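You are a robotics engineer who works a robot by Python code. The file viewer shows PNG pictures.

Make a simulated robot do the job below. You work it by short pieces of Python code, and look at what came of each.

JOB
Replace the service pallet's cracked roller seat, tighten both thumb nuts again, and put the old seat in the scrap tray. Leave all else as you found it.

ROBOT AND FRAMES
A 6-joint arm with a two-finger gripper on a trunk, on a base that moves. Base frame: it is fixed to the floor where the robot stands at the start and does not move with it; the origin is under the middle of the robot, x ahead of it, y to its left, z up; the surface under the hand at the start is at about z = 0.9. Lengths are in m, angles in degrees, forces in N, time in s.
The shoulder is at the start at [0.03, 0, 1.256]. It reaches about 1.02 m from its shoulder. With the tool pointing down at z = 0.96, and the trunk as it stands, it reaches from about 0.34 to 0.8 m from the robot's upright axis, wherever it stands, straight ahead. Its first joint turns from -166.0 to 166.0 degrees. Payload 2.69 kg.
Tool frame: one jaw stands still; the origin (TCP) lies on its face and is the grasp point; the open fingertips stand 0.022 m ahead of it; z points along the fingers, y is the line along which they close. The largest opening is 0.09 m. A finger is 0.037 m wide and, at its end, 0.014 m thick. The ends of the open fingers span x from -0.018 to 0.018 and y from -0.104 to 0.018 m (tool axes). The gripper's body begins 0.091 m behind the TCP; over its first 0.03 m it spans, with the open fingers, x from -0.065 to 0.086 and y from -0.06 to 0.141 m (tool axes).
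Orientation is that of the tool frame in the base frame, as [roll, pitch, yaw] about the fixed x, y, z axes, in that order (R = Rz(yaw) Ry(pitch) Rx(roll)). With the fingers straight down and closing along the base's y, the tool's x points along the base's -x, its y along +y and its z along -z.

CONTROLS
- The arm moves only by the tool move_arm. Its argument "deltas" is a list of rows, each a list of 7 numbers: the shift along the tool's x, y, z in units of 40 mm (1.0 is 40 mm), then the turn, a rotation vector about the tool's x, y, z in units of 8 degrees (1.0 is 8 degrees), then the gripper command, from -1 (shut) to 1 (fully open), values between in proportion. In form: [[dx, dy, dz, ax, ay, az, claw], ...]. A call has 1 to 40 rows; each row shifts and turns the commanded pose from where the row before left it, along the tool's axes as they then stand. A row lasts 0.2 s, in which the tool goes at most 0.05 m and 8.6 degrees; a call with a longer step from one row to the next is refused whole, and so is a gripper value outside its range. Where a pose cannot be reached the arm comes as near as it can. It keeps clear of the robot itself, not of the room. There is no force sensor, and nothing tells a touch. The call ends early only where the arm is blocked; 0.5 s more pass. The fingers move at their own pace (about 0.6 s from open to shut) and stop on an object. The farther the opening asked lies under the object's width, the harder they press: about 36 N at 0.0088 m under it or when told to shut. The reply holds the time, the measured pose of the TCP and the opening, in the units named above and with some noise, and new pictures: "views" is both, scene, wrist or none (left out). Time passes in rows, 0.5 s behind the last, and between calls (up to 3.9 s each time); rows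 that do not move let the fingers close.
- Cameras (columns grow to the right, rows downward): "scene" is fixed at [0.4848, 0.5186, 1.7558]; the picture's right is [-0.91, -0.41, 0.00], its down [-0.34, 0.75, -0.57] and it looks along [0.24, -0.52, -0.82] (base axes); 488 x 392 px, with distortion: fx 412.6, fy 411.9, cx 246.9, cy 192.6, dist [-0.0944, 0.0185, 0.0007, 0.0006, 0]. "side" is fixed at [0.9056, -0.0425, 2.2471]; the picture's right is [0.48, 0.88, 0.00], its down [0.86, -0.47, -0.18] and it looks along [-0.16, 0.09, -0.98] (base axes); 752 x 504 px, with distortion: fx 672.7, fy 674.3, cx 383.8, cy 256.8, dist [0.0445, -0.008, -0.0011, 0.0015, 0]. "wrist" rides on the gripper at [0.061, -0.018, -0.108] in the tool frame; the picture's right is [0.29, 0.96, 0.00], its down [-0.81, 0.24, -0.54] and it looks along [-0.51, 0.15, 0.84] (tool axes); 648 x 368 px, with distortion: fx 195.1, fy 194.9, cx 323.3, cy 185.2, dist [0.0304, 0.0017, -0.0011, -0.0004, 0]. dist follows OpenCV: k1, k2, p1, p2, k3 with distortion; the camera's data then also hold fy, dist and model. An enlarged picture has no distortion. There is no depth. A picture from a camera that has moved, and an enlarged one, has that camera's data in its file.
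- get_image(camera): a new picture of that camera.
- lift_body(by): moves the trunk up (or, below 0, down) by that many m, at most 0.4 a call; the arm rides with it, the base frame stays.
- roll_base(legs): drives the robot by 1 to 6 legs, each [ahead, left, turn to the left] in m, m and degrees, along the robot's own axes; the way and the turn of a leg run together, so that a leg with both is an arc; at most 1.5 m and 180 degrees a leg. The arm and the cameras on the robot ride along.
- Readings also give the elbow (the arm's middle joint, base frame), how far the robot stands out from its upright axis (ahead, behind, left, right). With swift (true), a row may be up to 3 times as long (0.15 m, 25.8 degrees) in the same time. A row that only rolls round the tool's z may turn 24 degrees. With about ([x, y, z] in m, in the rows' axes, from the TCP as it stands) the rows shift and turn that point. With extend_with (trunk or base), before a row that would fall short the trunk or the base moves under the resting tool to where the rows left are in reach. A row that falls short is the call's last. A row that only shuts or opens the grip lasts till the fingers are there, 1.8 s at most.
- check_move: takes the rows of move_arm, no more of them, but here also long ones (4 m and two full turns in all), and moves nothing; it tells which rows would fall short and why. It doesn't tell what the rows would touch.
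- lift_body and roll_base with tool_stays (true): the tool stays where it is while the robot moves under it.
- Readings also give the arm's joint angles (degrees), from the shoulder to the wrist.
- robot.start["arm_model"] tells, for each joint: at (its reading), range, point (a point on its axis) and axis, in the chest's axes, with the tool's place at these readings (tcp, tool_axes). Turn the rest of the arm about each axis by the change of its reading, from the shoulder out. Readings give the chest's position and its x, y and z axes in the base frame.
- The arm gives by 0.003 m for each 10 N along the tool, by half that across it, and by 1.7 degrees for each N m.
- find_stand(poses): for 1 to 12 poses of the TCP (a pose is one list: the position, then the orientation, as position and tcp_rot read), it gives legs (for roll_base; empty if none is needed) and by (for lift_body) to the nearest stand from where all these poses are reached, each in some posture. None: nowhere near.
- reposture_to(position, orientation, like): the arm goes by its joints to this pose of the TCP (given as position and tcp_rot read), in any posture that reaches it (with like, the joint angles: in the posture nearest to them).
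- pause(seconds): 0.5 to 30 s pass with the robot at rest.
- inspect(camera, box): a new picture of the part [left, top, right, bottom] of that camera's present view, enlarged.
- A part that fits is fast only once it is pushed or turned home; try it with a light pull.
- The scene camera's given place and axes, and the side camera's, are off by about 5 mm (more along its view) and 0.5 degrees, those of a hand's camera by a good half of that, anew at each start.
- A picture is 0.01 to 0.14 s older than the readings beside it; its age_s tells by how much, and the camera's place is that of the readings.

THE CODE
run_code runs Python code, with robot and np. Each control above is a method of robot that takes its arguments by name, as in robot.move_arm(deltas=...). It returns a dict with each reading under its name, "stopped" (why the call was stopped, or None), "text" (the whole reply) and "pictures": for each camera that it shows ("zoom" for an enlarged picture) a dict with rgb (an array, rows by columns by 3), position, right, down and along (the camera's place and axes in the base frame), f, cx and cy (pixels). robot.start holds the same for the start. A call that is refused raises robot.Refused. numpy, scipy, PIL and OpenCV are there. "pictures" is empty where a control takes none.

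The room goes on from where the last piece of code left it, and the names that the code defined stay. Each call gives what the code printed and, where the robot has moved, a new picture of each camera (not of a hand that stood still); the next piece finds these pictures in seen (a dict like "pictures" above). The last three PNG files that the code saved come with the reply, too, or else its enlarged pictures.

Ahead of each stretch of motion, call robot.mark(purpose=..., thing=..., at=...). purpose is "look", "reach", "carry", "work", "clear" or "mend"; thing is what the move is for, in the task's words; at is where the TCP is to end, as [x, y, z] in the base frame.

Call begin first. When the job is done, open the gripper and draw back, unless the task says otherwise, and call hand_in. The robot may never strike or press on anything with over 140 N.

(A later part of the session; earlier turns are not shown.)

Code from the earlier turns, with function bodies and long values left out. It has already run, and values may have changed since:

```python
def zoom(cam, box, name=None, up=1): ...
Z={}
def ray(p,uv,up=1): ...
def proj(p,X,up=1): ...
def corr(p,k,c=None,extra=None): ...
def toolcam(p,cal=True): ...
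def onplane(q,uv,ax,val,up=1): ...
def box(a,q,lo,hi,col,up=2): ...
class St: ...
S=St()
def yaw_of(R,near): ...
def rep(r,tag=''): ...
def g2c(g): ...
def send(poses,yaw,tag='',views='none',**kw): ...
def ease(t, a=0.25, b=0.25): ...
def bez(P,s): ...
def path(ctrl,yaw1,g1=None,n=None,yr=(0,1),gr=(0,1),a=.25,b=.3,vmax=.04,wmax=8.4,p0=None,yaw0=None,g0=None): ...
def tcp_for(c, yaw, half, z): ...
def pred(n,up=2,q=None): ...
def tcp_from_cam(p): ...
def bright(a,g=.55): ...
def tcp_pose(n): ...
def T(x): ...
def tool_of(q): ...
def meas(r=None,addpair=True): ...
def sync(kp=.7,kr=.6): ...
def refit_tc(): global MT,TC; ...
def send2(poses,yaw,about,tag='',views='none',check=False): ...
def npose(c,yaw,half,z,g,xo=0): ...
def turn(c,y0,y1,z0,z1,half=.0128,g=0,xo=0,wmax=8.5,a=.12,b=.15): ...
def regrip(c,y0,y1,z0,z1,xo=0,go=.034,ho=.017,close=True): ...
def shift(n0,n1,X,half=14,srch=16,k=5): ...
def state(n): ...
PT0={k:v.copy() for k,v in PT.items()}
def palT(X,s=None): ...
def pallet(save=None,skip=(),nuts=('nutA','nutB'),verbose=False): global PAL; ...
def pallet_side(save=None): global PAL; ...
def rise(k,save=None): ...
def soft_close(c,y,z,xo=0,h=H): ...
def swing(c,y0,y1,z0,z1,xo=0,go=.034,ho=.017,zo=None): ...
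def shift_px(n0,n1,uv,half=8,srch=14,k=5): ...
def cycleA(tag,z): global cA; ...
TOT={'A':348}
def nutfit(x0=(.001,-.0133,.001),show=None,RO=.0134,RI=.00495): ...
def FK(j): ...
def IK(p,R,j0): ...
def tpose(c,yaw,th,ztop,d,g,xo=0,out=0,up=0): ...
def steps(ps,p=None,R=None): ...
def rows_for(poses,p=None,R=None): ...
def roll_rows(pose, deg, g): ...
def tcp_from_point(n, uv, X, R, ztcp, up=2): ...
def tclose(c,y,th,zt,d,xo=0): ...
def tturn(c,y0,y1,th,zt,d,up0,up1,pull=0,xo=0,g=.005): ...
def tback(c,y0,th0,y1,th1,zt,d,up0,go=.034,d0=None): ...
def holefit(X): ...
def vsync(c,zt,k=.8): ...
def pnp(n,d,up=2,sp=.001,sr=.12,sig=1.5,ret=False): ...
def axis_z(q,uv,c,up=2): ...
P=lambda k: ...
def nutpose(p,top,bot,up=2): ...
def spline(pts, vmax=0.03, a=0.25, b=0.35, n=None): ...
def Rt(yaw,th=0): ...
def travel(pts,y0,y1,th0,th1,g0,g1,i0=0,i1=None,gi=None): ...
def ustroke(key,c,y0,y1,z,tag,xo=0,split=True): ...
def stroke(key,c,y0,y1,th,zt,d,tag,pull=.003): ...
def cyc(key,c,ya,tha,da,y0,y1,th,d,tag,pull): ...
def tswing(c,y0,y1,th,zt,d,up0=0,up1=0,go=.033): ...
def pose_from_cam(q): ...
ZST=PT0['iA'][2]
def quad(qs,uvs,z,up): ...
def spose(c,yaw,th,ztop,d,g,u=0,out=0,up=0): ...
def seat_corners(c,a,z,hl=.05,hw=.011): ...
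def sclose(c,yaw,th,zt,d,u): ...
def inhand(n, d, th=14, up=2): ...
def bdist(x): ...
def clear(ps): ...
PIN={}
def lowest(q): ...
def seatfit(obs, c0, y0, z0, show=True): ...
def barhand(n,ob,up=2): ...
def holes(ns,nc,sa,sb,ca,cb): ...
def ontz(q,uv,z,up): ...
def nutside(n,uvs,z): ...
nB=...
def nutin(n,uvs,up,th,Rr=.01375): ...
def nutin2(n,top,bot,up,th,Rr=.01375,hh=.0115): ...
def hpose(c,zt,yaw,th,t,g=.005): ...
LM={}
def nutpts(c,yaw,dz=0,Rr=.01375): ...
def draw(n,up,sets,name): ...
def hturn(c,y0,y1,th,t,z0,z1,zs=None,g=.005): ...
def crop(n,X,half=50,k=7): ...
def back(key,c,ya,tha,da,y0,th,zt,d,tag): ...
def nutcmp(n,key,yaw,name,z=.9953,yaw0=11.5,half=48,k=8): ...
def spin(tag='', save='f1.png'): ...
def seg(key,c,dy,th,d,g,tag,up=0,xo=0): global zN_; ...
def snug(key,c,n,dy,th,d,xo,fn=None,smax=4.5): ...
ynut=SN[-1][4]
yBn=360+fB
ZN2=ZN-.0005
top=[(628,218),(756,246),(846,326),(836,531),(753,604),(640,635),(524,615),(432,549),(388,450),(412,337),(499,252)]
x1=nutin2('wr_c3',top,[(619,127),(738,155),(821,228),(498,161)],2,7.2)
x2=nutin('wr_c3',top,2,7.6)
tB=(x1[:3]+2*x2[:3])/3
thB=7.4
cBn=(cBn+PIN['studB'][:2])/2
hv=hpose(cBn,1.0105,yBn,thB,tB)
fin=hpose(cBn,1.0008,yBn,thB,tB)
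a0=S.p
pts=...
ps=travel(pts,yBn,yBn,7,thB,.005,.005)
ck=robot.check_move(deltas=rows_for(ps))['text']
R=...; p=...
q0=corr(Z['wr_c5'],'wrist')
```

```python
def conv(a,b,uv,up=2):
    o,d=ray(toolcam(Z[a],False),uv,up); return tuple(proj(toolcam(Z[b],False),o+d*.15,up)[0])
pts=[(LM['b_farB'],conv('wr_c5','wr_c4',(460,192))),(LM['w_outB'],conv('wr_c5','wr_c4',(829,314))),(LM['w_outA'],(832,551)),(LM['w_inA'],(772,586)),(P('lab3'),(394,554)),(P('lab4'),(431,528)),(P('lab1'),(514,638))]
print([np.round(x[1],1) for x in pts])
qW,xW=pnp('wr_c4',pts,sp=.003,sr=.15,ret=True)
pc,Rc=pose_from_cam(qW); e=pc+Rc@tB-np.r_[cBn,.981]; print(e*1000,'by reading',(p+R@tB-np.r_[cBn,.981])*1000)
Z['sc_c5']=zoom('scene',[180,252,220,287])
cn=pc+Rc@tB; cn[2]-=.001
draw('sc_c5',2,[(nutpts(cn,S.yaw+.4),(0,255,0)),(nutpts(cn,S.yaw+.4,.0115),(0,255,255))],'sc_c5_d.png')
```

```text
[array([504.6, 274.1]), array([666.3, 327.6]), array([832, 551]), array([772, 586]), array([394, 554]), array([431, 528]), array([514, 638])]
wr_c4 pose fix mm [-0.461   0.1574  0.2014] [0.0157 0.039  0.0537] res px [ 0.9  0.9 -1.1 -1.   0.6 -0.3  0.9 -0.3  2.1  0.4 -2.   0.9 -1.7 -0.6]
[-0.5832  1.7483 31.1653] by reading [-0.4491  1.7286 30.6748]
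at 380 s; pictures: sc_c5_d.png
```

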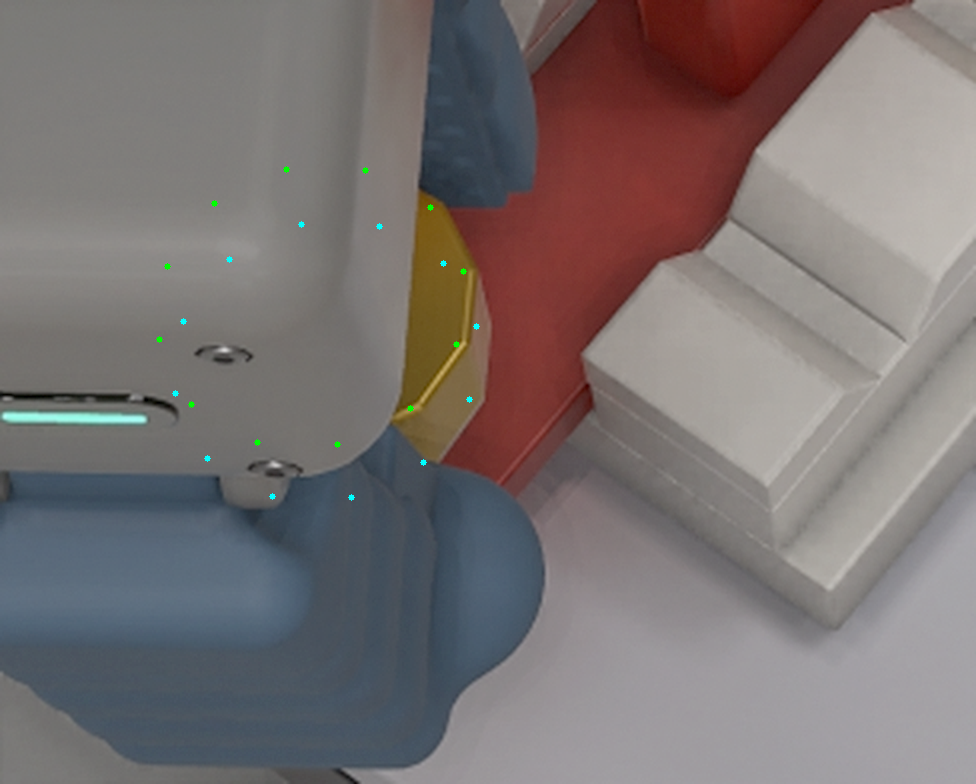

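```python
et=np.array([e[0]-.00095,e[1]-.00045,.0007]); S.p=S.p+et
ps=[hpose(cBn,z,yBn,thB,tB) for z in (1.0098,1.0075,1.0058,1.004,1.0015,.9995,.999)]
r=send(ps,yBn,'nut B on'); p,R=meas(); print('nut top',(p+R@tB)); pallet_side()
Z['sc_c6']=zoom('scene',[180,252,220,287]); cn=np.r_[palT(PT0['nutB'])[:2],1.001]
draw('sc_c6',2,[(nutpts(cn,S.yaw+.4),(0,255,0)),(nutpts(cn,S.yaw+.4,.0115),(0,255,255))],'sc_c6_d.png')
Z['wr_c6']=zoom('wrist',[265,135,345,200],'wr_c6.png',1.5)
```

```text
nut B on t=381.4 pos=[0.7278 0.2315 1.0071] rot=[172.5, 0.0, 22.9] gap=0.0263 j=[-25.2, 48.0, 0.0, 90.1, -11.0, 42.5, -169.4] stopped=None
    meas-cmd mm=[ 0.9866 -0.2925  2.9523] tool=[ 0.8003  1.0217 -2.8443] drot=[-0.1     0.0604 -0.462 ]
   meas [0.7273 0.232  1.0073] -cmd mm [0.5338 0.2366 3.192 ] tool [ 0.5838  0.3962 -3.1673] drot [-0.0544  0.0843 -0.4356] | cam-read [-0.9056  1.0583  0.4795] [0.091  0.048  0.0527]
nut top [0.7227 0.2438 1.0022]
pallet dx,dy mm [-0.9104 -0.2412] rot -0.93 ['cNA', 'cFB', 'cFA'] res 0.04  A [0.6939 0.1099] B [0.7223 0.2433]
at 381 s; pictures: scene, wrist, side, sc_c6_d.png, wr_c6.png
```

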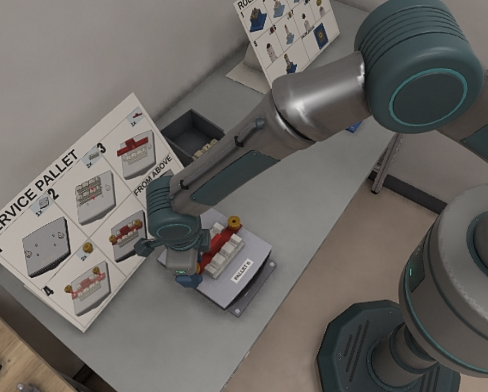

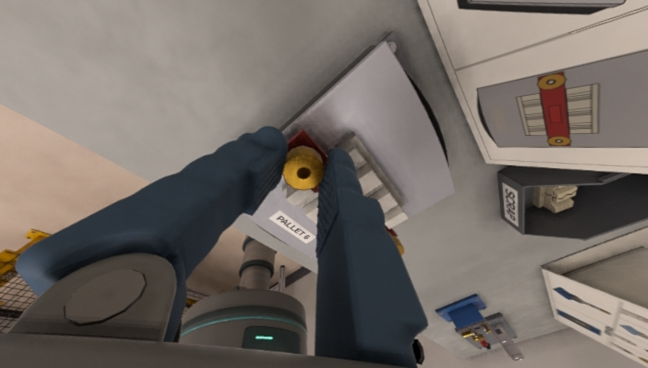

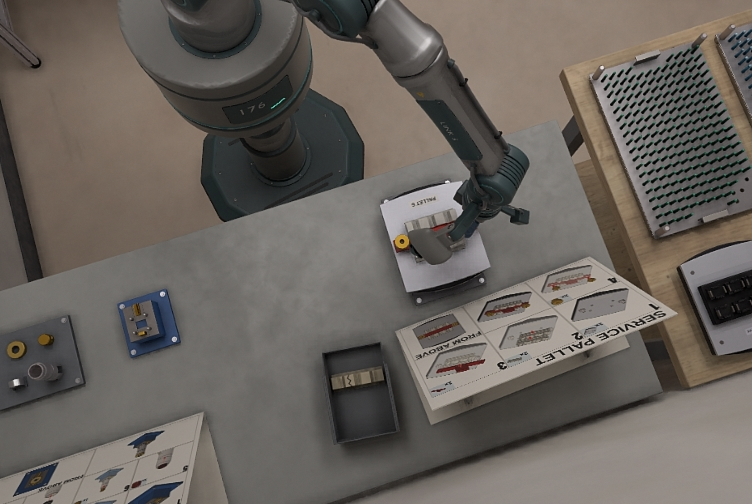

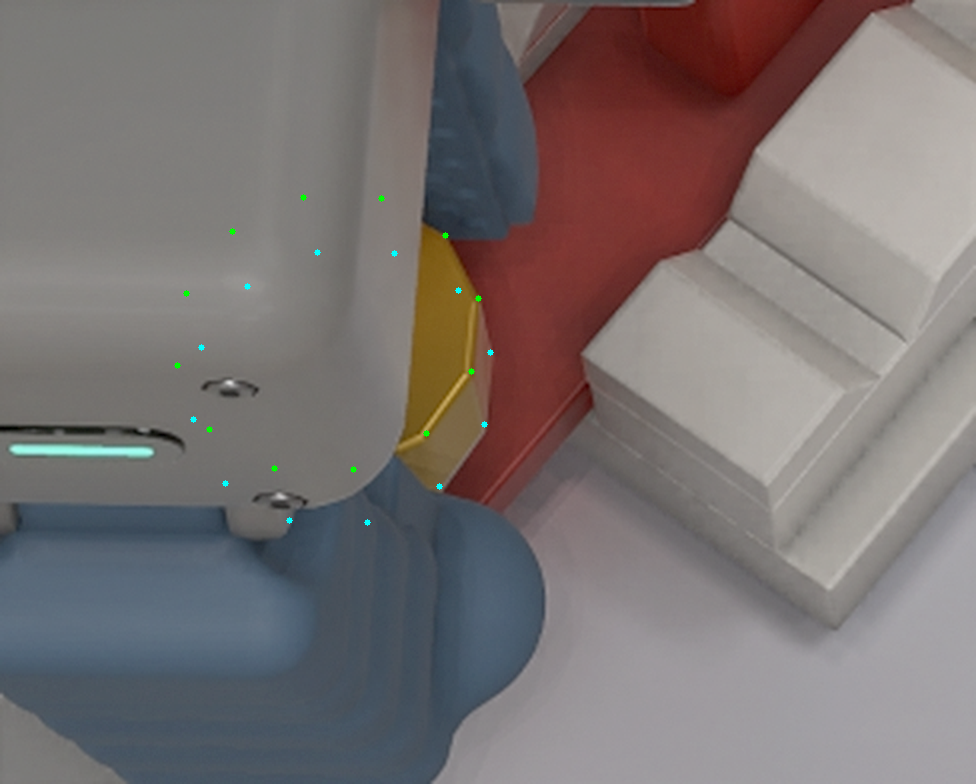

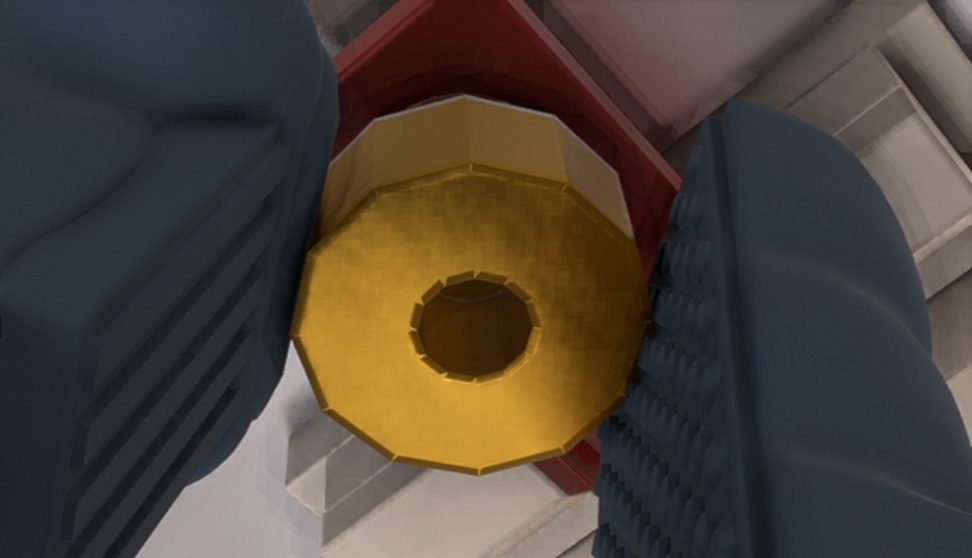

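```python
p0=p.copy(); y1=yBn-329
ps=hturn(cBn,yBn,y1,thB,tB,1.0003,.9993,zs=.999)
print(max(s[1] for s in steps(ps)),clear(ps)); ck=robot.check_move(deltas=rows_for(ps))['text']; print(ck)
def look(key,z,name):
    n=name; Z[n]=zoom('scene',[180,252,220,287] if key=='B' else [215,205,255,240]); cn=np.r_[palT(PT0['nut'+key])[:2],z]
    draw(n,2,[(nutpts(cn,S.yaw+.4),(0,255,0)),(nutpts(cn,S.yaw+.4,.0115),(0,255,255))],n+'_d.png')
if 'every row' in ck and clear(ps)>.02:
    robot.mark(purpose='work',thing='second thumb nut',at=ps[-1][0].tolist())
    r=send(ps,y1,'B turn 1'); p,R=meas(); pallet_side(); print('hand sank mm',(p0[2]-p[2])*1000,'nut',p+R@tB)
    look('B',1.001,'sc_c7')
```

```text
8.4 0.06935264067902006
every row is in reach
B turn 1 t=389.8 pos=[0.734  0.2373 1.0055] rot=[172.7, -0.1, 53.5] gap=0.0263 j=[-24.8, 47.1, 0.0, 92.3, -10.2, 37.3, 159.4] stopped=None
    meas-cmd mm=[1.7823 1.4621 1.0523] tool=[ 2.2361  0.6913 -0.9713] drot=[ 0.1001  0.1076 -0.0526]
   meas [0.7337 0.2369 1.0058] -cmd mm [1.5063 1.071  1.318 ] tool [ 1.7575  0.7368 -1.2334] drot [ 0.1793  0.1755 -0.023 ] | cam-read [-0.5519 -0.7822  0.5314] [0.1583 0.1358 0.0592]
pallet dx,dy mm [-0.6612  0.1187] rot -1.43 ['cNA', 'cFB', 'cFA'] res 0.03  A [0.6936 0.1104] B [0.7232 0.2435]
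hand sank mm 1.5740182399108793 nut [0.7237 0.2446 1.0007]
at 390 s; pictures: scene, wrist, side, sc_c7_d.png
```

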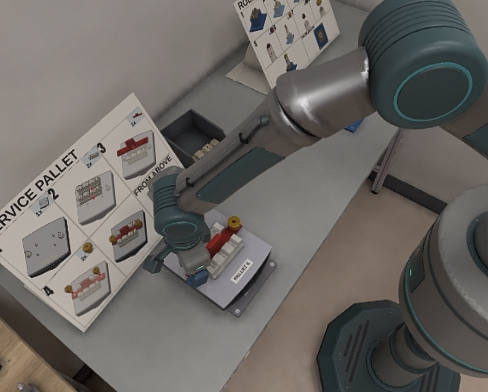

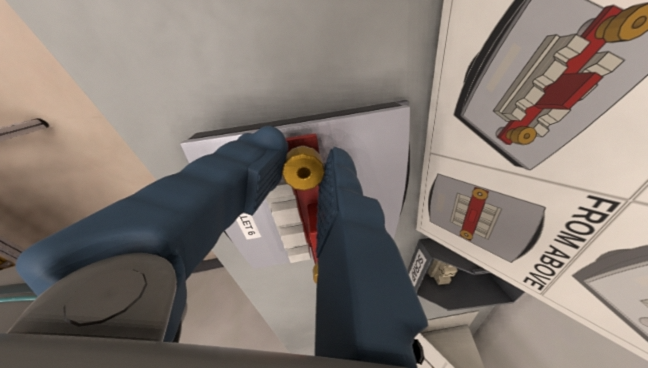

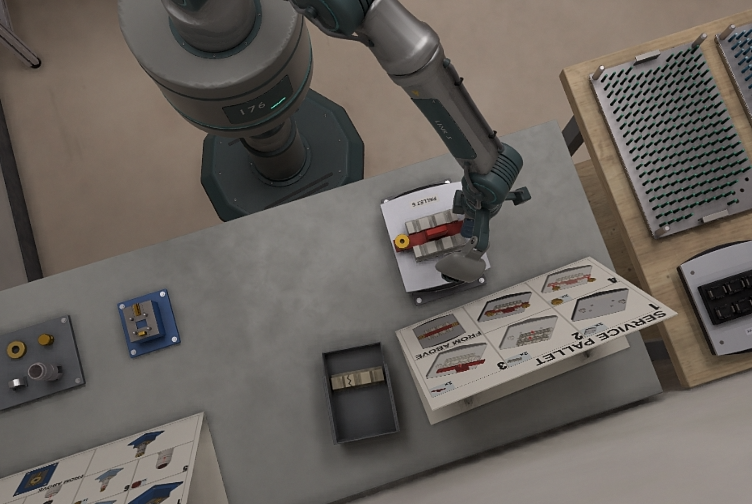

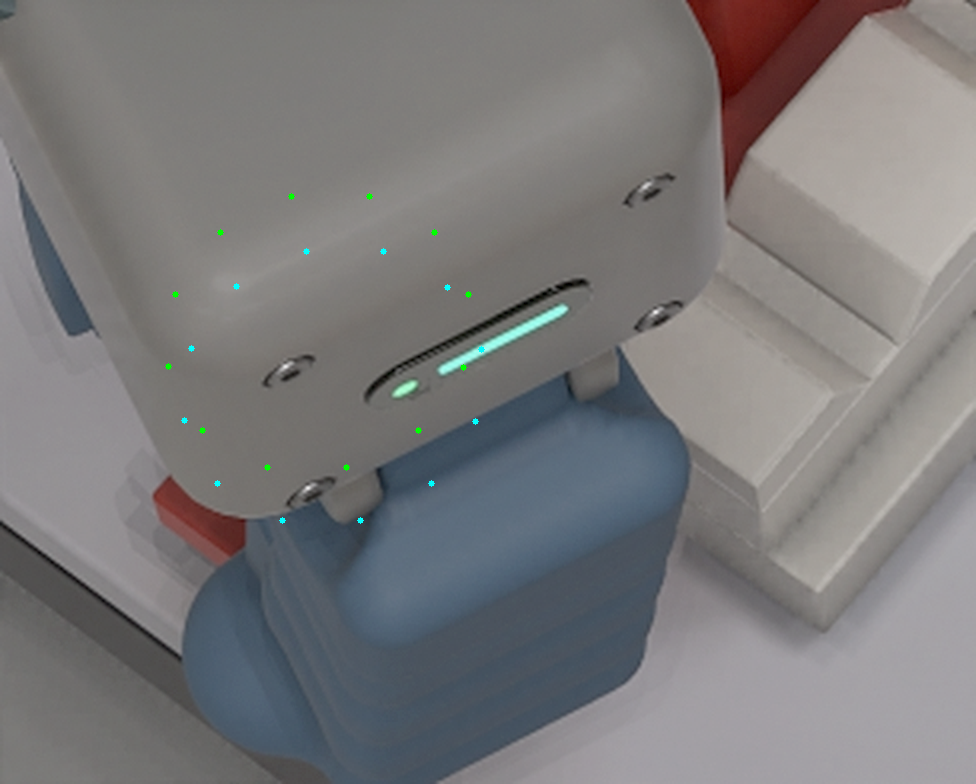

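```python
cBn=palT(PT0['nutB'])[:2]; zt=.9995
S.p=S.p+np.array([.0006,.0004,0])
r=back('B',cBn,S.yaw,7.4,.003,S.yaw+330,9,zt,.0033,'B2')
cN_=cBn; zN_=zt; spin('B2 open'); look('B',zt,'sc_c8')
```

```text
B2 back t=394.8 pos=[0.7307 0.2307 1.0072] rot=[170.6, -0.2, 23.7] gap=0.0335 j=[-25.7, 48.0, 0.0, 90.2, -14.1, 42.6, -167.6] stopped=None
    meas-cmd mm=[1.6756 0.7148 0.0668] tool=[ 1.8217  0.0209 -0.0644] drot=[-0.3995  0.2399 -0.2305]
   meas [0.7304 0.2305 1.0074] -cmd mm [1.3635 0.4701 0.2972] tool [ 1.438   0.156  -0.2762] drot [-0.4095  0.2273 -0.3267] | cam-read [-0.6242 -0.4893  0.4607] [-0.0196 -0.0247 -0.1926]
   by nut picture: -cmd mm [ 0.7616 -1.7551  0.208 ] score 0.98
   B2 open nut against jaws 0.4 deg, offset mm [ 0.6388 -0.836  -0.2866], fit 0.98
at 395 s; pictures: scene, wrist, side, f1.png, sc_c8_d.png
```

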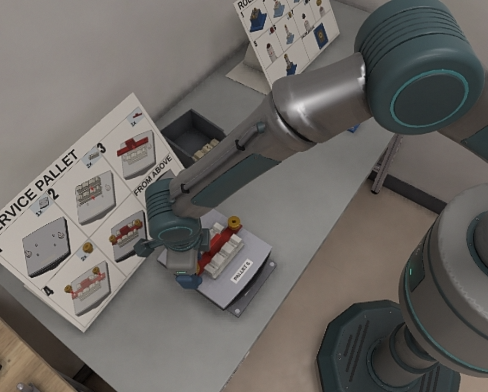

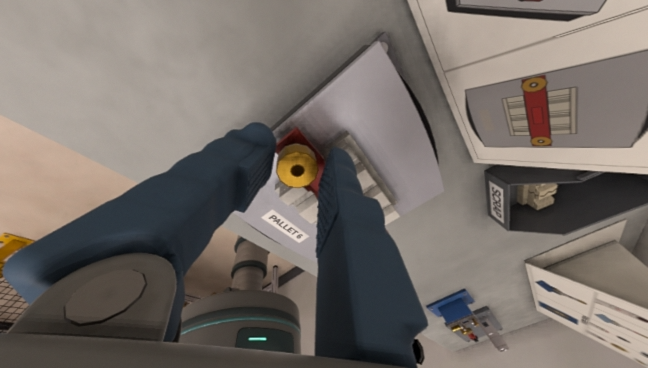

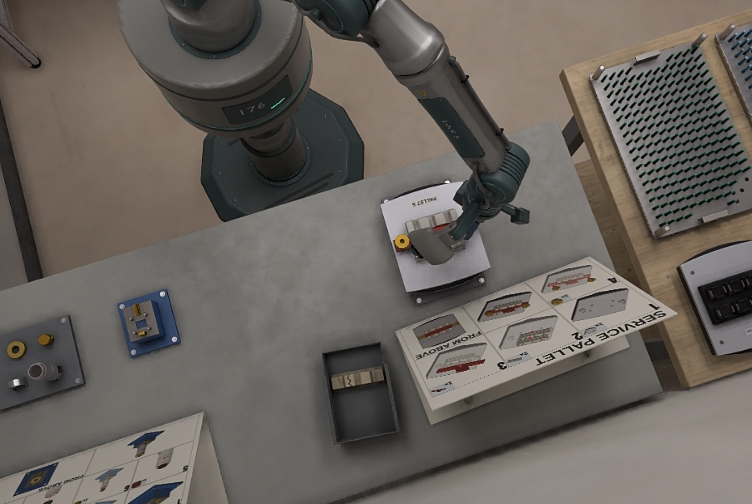

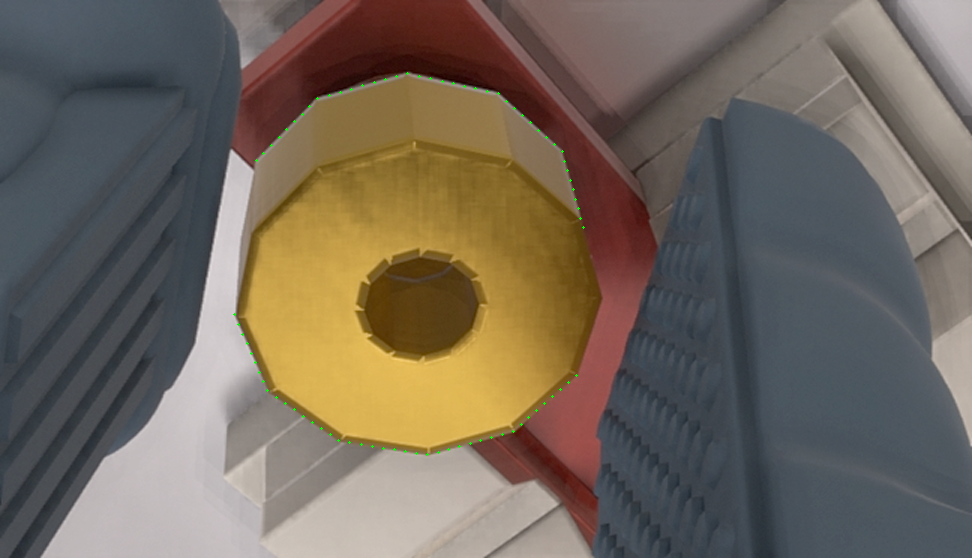

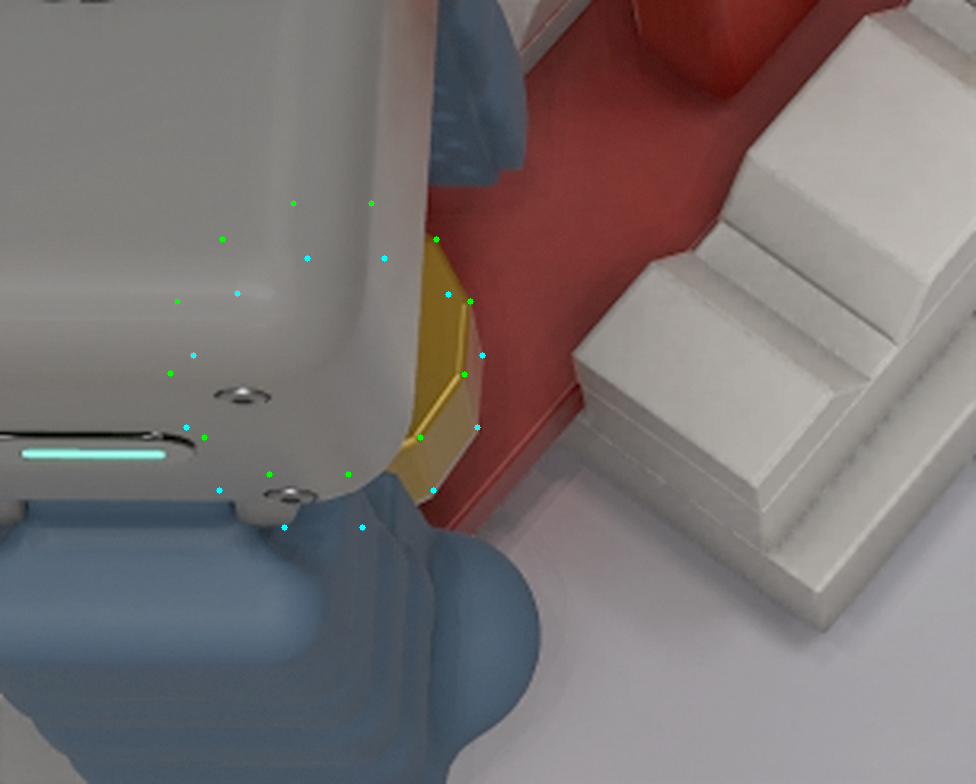

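```python
TOT['B']=1111+71; zt=.9994; y0=S.yaw
dz=stroke('B',cBn,y0,y0-329,9,zt,.0033,'B2',pull=0)
if dz is not None:
    cBn=palT(PT0['nutB'])[:2]; zt-=.00114
    r=back('B',cBn,S.yaw,9,.0033,S.yaw+330,10.5,zt,.0033,'B3')
    cN_=cBn; zN_=zt; ph=spin('B3 open','f2.png'); look('B',zt,'sc_c9')
    if r and not r['stopped'] and abs(ph)<3:
        y0=S.yaw; dz=stroke('B',cBn,y0,y0-329,10.5,zt,.0033,'B3',pull=0)
        if dz is not None: zt-=.00114
```

```text
B2 close t=396.6 pos=[0.7282 0.2328 1.0075] rot=[170.7, 0.1, 23.8] gap=0.0262 j=[-25.9, 48.3, 0.0, 89.9, -13.7, 43.0, -167.6] stopped=None
    meas-cmd mm=[0.1699 0.521  1.4668] tool=[ 0.363 -0.176 -1.513] drot=[-0.3003 -0.0405 -0.3771]
   meas [0.7282 0.2328 1.0071] -cmd mm [0.1748 0.5634 1.0647] tool [ 0.3844 -0.2753 -1.1216] drot [-0.2832 -0.027  -0.3663] | cam-read [ 0.0098  0.0847 -0.8043] [0.0342 0.0272 0.0218]
   lowest tip over seats mm 3.1016574579304512
B2 turn t=405.1 pos=[0.7325 0.2373 1.0065] rot=[171.1, 0.1, 54.5] gap=0.0262 j=[-25.6, 46.9, 0.0, 93.0, -13.3, 36.3, 161.4] stopped=None
    meas-cmd mm=[-0.6229  0.9067  1.0769] tool=[ 0.3753 -0.8529 -1.2254] drot=[ 0.0999 -0.0885 -0.0807]
   meas [0.7323 0.2367 1.006 ] -cmd mm [-0.8123  0.3429  0.5478] tool [-0.1935 -0.7639 -0.6756] drot [ 0.0544 -0.0633 -0.1821] | cam-read [-0.3789 -1.1276 -1.0582] [-0.0914  0.0503 -0.2029]
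pallet dx,dy mm [-0.6612  0.1187] rot -1.43 ['cNA', 'cFB', 'cFA'] res 0.03  A [0.6936 0.1104] B [0.7232 0.2435]
   TOTAL 853.0 hand rose mm -1.1269441199566188
B3 back t=411.5 pos=[0.7302 0.2295 1.0065] rot=[169.1, -0.2, 24.7] gap=0.0338 j=[-26.3, 48.1, 0.0, 90.3, -16.1, 42.6, -166.4] stopped=None
    meas-cmd mm=[ 1.0812 -0.8996 -0.2657] tool=[0.6122 1.1967 0.492 ] drot=[-0.3995  0.2459 -0.2241]
   meas [0.7295 0.2298 1.0069] -cmd mm [ 0.4206 -0.6075  0.1332] tool [0.1316 0.7392 0.0015] drot [-0.3612  0.2589 -0.2943] | cam-read [-1.3212  0.5842  0.7978] [ 0.077   0.0267 -0.14  ]
   by nut picture: -cmd mm [ 0.0002 -1.3587  0.0932] score 0.97
   B3 open nut against jaws 0.1 deg, offset mm [ 0.8552 -0.3209 -0.8038], fit 0.96
B3 close t=412.7 pos=[0.7281 0.2336 1.0066] rot=[169.4, -0.1, 24.7] gap=0.0263 j=[-26.4, 48.3, 0.0, 90.0, -15.5, 42.8, -166.7] stopped=None
    meas-cmd mm=[0.0153 0.9243 0.8343] tool=[ 0.3962 -0.6691 -0.9725] drot=[-0.0998  0.147  -0.2431]
   meas [0.7282 0.2336 1.0059] -cmd mm [0.1041 0.9539 0.163 ] tool [ 0.4893 -0.7819 -0.3107] drot [-0.0372  0.1591 -0.2607] | cam-read [ 0.1776  0.0592 -1.3427] [ 0.1252  0.0245 -0.0351]
   lowest tip over seats mm 2.0153926406454303
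B3 turn t=421.1 pos=[0.7322 0.2379 1.0052] rot=[169.7, 0.1, 55.6] gap=0.0263 j=[-26.1, 46.7, 0.0, 93.7, -15.8, 35.2, 163.0] stopped=None
    meas-cmd mm=[-0.7653  1.1385  0.4952] tool=[ 0.5033 -1.1645 -0.7195] drot=[ 0.1999 -0.0684 -0.1812]
   meas [0.7326 0.2379 1.0053] -cmd mm [-0.3325  1.1271  0.5677] tool [ 0.7395 -0.7945 -0.7246] drot [ 0.1352  0.0333 -0.1763] | cam-read [ 0.8657 -0.0229  0.1451] [-0.1296  0.2033  0.0095]
pallet dx,dy mm [-0.5902  0.0881] rot -1.44 ['cNA', 'cFB', 'cFA'] res 0.03  A [0.6936 0.1104] B [0.7232 0.2435]
   TOTAL 524.0 hand rose mm -0.656115403503188
at 421 s; pictures: scene, wrist, side, f2.png, sc_c9_d.png, f1.png
```

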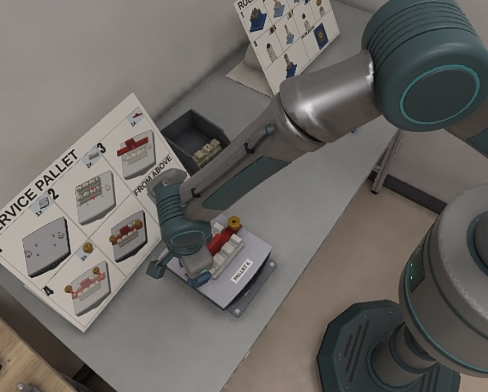

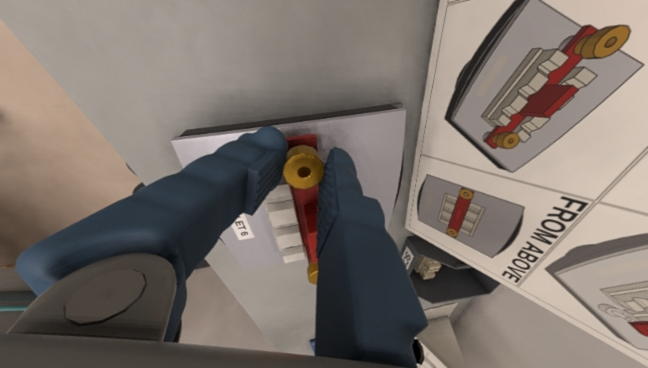

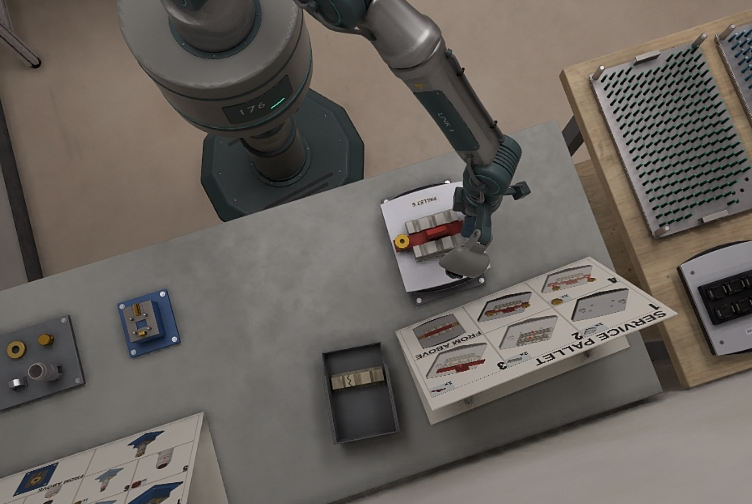

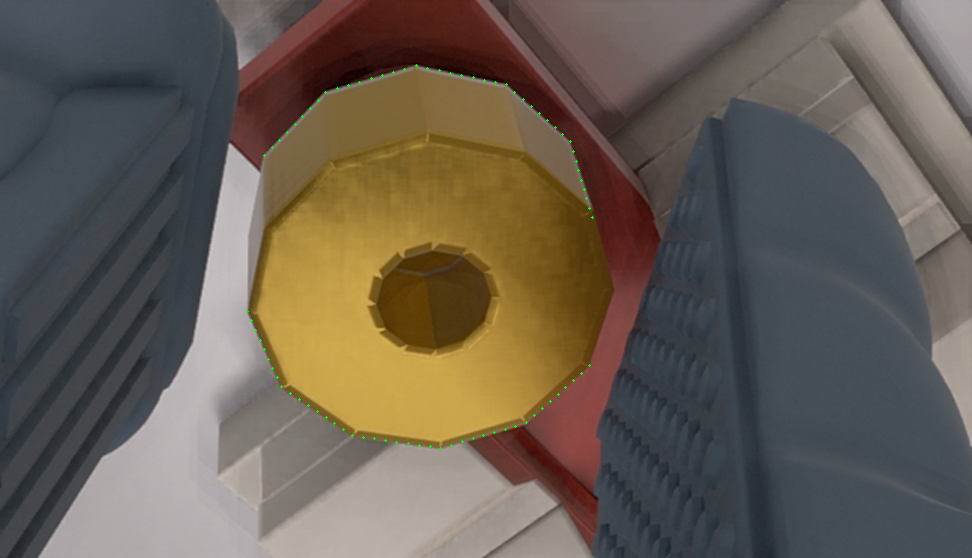

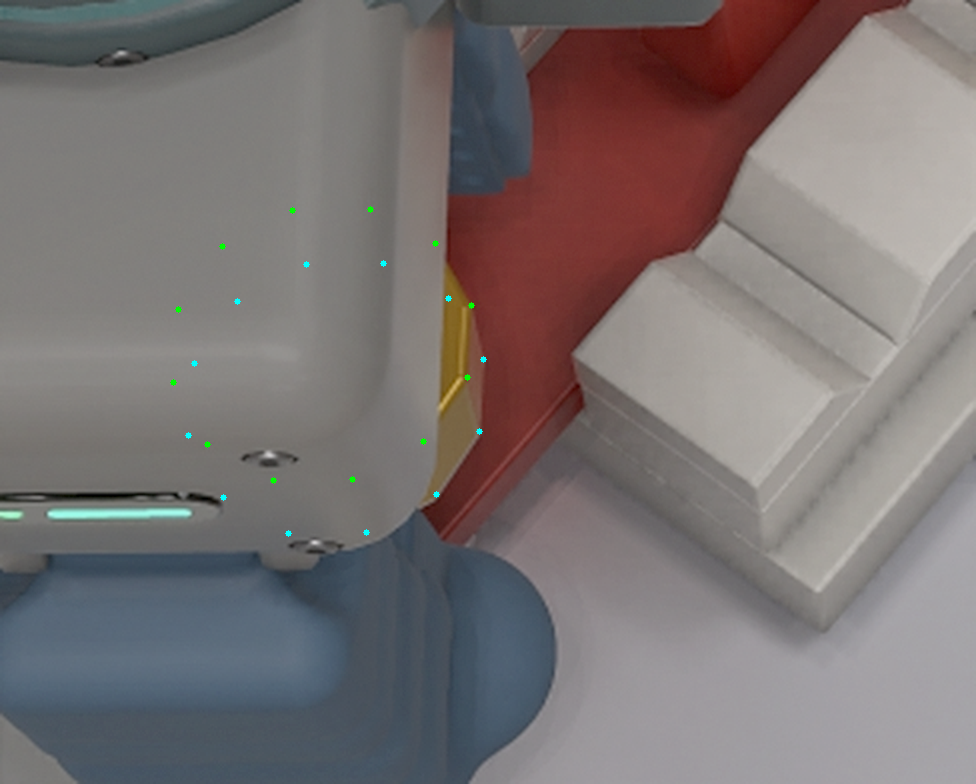

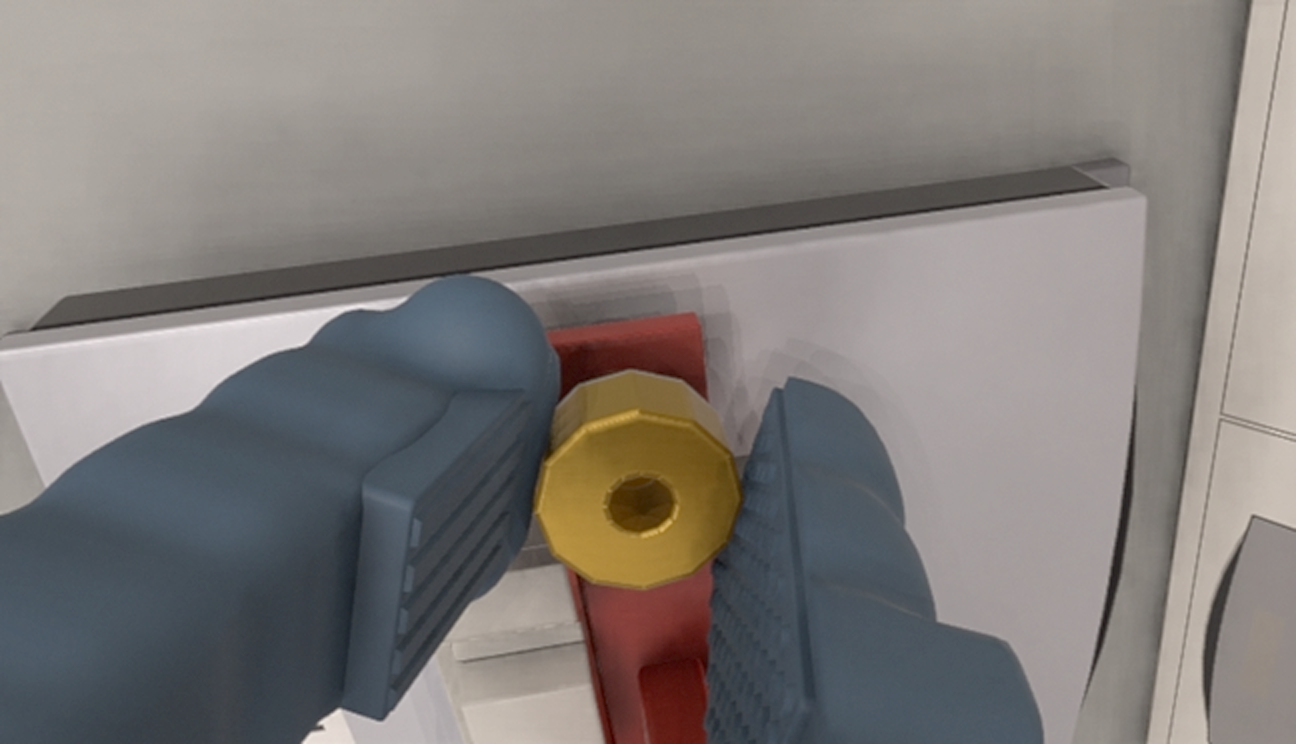

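```python
cBn=palT(PT0['nutB'])[:2]; print(zt)
r=back('B',cBn,S.yaw,10.5,.0033,S.yaw+330,10.7,zt,.003,'B4')
cN_=cBn; zN_=zt; ph=spin('B4 open','f2.png'); look('B',zt,'sc_c10')
if r and not r['stopped'] and abs(ph)<3:
    y0=S.yaw; dz=stroke('B',cBn,y0,y0-329,10.7,zt,.003,'B4',pull=0)
    if dz is not None: zt-=.00114; zN_=zt; spin('B4 end','f2.png')
```

```text
0.9971199999999999
B4 back t=426.7 pos=[0.7293 0.231  1.0058] rot=[169.0, -0.2, 26.0] gap=0.0344 j=[-26.4, 48.1, 0.0, 90.4, -16.4, 42.3, -167.2] stopped=None
    meas-cmd mm=[-0.0893  0.4349 -0.2305] tool=[ 0.1062 -0.4664  0.1465] drot=[-0.299   0.3029 -0.5181]
   meas [0.7294 0.2315 1.0065] -cmd mm [0.0202 0.9693 0.4962] tool [ 0.4345 -0.7595 -0.6485] drot [-0.248   0.3563 -0.5644] | cam-read [0.2189 1.0688 1.4534] [ 0.1018  0.1074 -0.092 ]
   by nut picture: -cmd mm [-0.2696 -0.9862  0.3473] score 0.96
   B4 open nut against jaws -0.8 deg, offset mm [ 0.8838 -0.4628 -0.4073], fit 0.96
B4 close t=428.1 pos=[0.7294 0.2338 1.005 ] rot=[168.9, 0.2, 26.0] gap=0.0263 j=[-26.7, 48.4, 0.0, 90.0, -16.5, 42.8, -167.0] stopped=None
    meas-cmd mm=[ 1.0844  0.9772 -0.0305] tool=[ 1.399  -0.4152 -0.0474] drot=[-0.401  -0.0894 -0.5935]
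   meas [0.7292 0.234  1.006 ] -cmd mm [0.8685 1.2072 0.9339] tool [ 1.3028 -0.5313 -1.0508] drot [-0.413  -0.0005 -0.5648] | cam-read [-0.4318  0.4599  1.9288] [-0.025   0.1774  0.058 ]
   lowest tip over seats mm 2.0926116296775543
B4 turn t=436.7 pos=[0.7332 0.2383 1.0037] rot=[169.4, 0.0, 56.9] gap=0.0263 j=[-26.1, 46.6, 0.0, 94.1, -16.2, 34.7, 162.3] stopped=None
    meas-cmd mm=[ 0.1177  1.3432 -0.6551] tool=[ 1.1843 -0.755   0.524 ] drot=[ 0.1     0.0861 -0.4579]
   meas [0.7326 0.2385 1.0037] -cmd mm [-0.4764  1.5719 -0.6993] tool [ 1.0464 -1.3739  0.4521] drot [ 0.0827  0.1267 -0.4806] | cam-read [-1.1881  0.4573 -0.0884] [-0.0349  0.081  -0.0456]
pallet dx,dy mm [-0.6049  0.1061] rot -1.43 ['cNA', 'cFA'] res 0.02  A [0.6936 0.1104] B [0.7232 0.2435]
   TOTAL 195.0 hand rose mm -2.308606373530031
   B4 end nut against jaws 0.2 deg, offset mm [-0.0809  0.2695  1.4018], fit 0.87
at 437 s; pictures: scene, wrist, side, sc_c10_d.png, f1.png, f2.png
```

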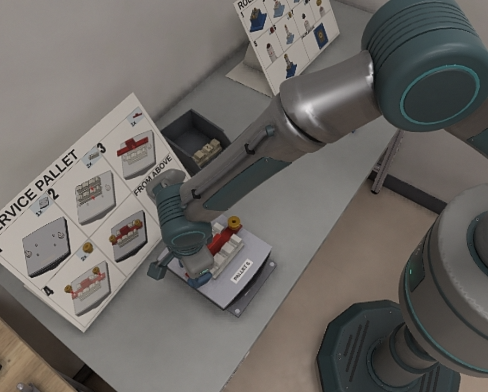

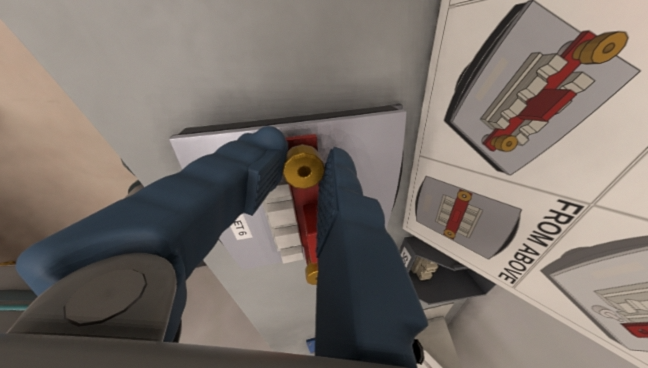

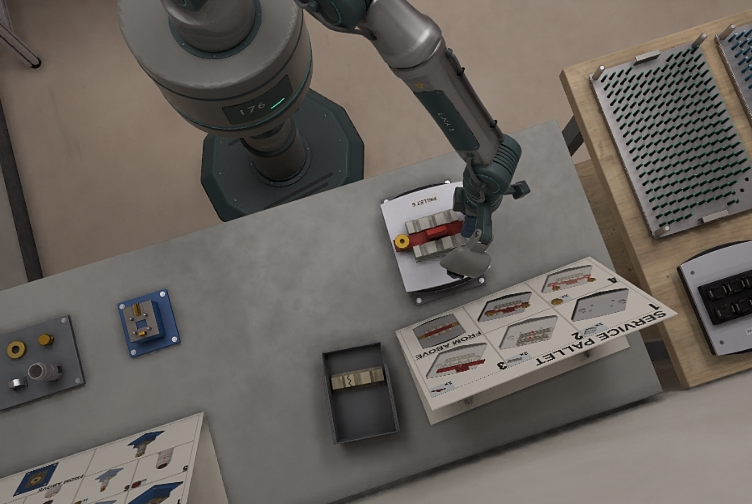

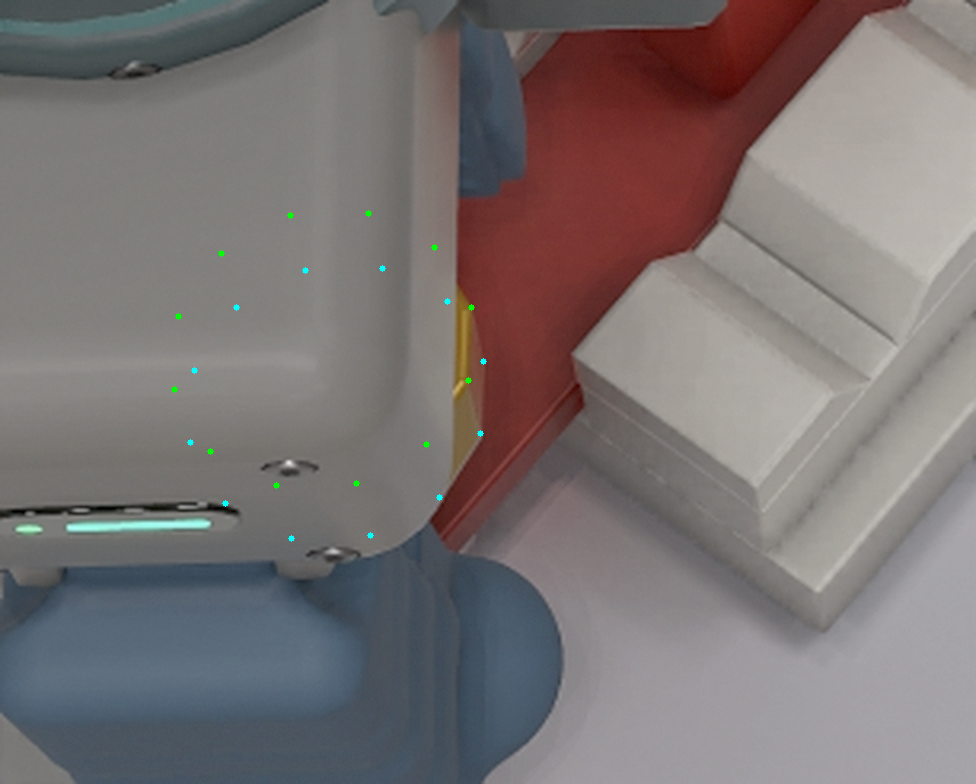

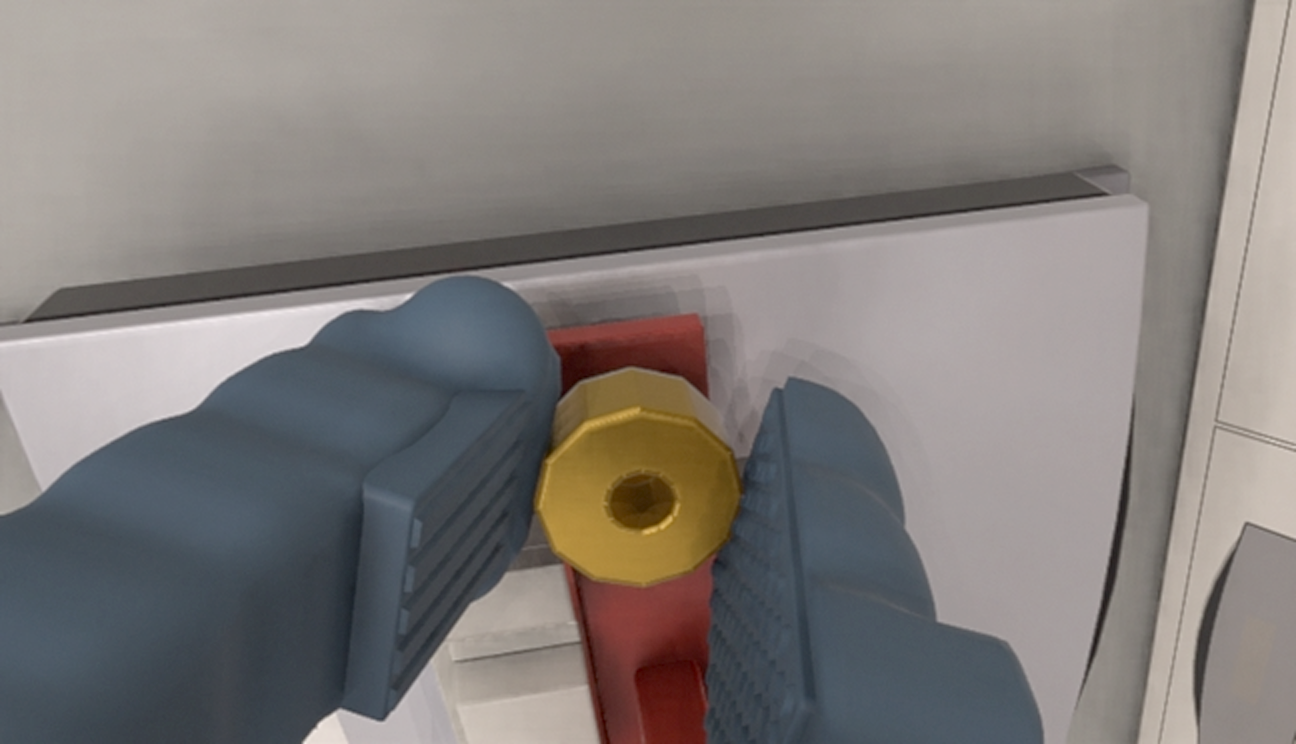

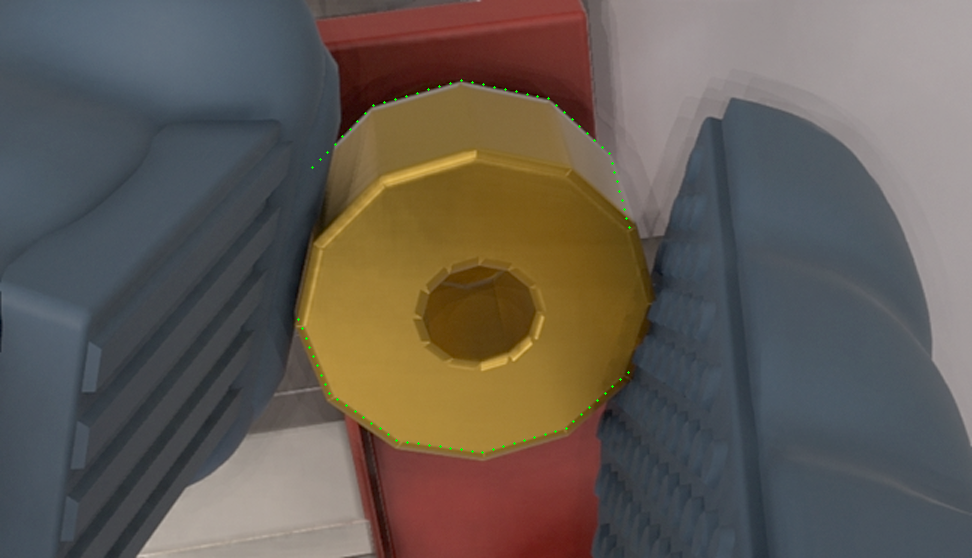

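```python
cBn=palT(PT0['nutB'])[:2]; print(zt)
r=back('B',cBn,S.yaw,10.7,.003,S.yaw+330,11.5,zt,.003,'B5')
cN_=cBn; zN_=zt; ph=spin('B5 open','f2.png')
if r and not r['stopped'] and abs(ph)<3:
    y0=S.yaw; ps=tclose(cBn,y0,11.5,zt,.003)
    robot.mark(purpose='work',thing='second thumb nut',at=ps[-1][0].tolist())
    r=send(ps,y0,'B5 close'); p,R=meas(); tip=(p+R[:,2]*.022)[2]-.0004; print('tip over seats',(tip-ZST)*1000); spin('B5 closed','f2.png')
    if .0245<r['finger_gap']<.028 and tip>ZST+.0002:
        u0=float(np.clip(.5*(p[2]-S.p[2]),-.001,.001))
        ps=tturn(cBn,y0,y0-165,11.5,zt,.003,u0,u0-.00045)
        robot.mark(purpose='work',thing='second thumb nut',at=ps[-1][0].tolist())
        r=send(ps,y0-165,'B5 turn'); zN_=zt-.00045; p,R=meas(); pallet_side(); ph=spin('B5 end')
        rise('nutB'); nutcmp('sc_now','nutB',S.yaw+.5-ph,'cmp.png')
```

```text
0.9959799999999999
B5 back t=442.2 pos=[0.7312 0.2315 1.0054] rot=[168.5, 0.1, 27.3] gap=0.0338 j=[-26.6, 48.3, 0.0, 90.1, -17.3, 42.5, -167.7] stopped=None
    meas-cmd mm=[1.7062 0.619  0.0533] tool=[ 1.8034  0.2118 -0.0113] drot=[-0.0008  0.0746 -0.8685]
   meas [0.7313 0.2318 1.0061] -cmd mm [1.8286 0.9655 0.7182] tool [ 2.0672  0.0937 -0.7139] drot [-0.0597  0.1226 -0.81  ] | cam-read [0.2446 0.6931 1.3299] [-0.1186  0.0949  0.1169]
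   by nut picture: -cmd mm [ 1.3555 -0.8815  0.5028] score 0.98
   B5 open nut against jaws 0.4 deg, offset mm [ 0.8638 -0.4997 -0.5118], fit 0.96
B5 close t=443.7 pos=[0.7273 0.2336 1.0058] rot=[168.0, -0.1, 27.2] gap=0.0262 j=[-27.1, 48.3, 0.0, 90.5, -17.9, 42.4, -166.6] stopped=None
    meas-cmd mm=[-1.0808  0.4803  1.4533] tool=[-0.754  -0.6032 -1.6058] drot=[-0.4993  0.2539 -0.7295]
   meas [0.7277 0.2339 1.006 ] -cmd mm [-0.659   0.7705  1.6425] tool [-0.2471 -0.6361 -1.8055] drot [-0.4555  0.1948 -0.7579] | cam-read [0.8436 0.5803 0.3783] [ 0.0885 -0.1174 -0.0571]
tip over seats 2.9244575128309913
   B5 closed nut against jaws 0.7 deg, offset mm [ 1.8379 -0.042  -0.1661], fit 0.90
B5 turn t=448.6 pos=[0.7164 0.2511 1.0053] rot=[168.9, 0.1, -137.8] gap=0.0262 j=[-20.5, 49.5, 0.0, 87.7, 14.1, 47.5, -31.6] stopped=None
    meas-cmd mm=[ 0.8571 -1.0999  0.5821] tool=[ 0.0853 -1.2478 -0.8479] drot=[ 0.3993  0.052  -0.7707]
   meas [0.7167 0.2515 1.0055] -cmd mm [ 1.1498 -0.6645  0.7508] tool [-0.4223 -1.0841 -0.9867] drot [ 0.3869  0.0841 -0.7331] | cam-read [0.5855 0.8708 0.3374] [-0.0252  0.0642  0.0749]
pallet dx,dy mm [-0.7979  0.414 ] rot -1.05 ['cNA', 'cFB', 'cFA'] res 0.05  A [0.6939 0.1106] B [0.7226 0.2439]
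   B5 end nut against jaws -0.0 deg, offset mm [ 1.7504  0.0669 -0.3546], fit 0.92
  nutB rise mm -13.59 side px -28.82 match 0.49
at 449 s; pictures: scene, wrist, side, f2.png, f1.png, cmp.png
```

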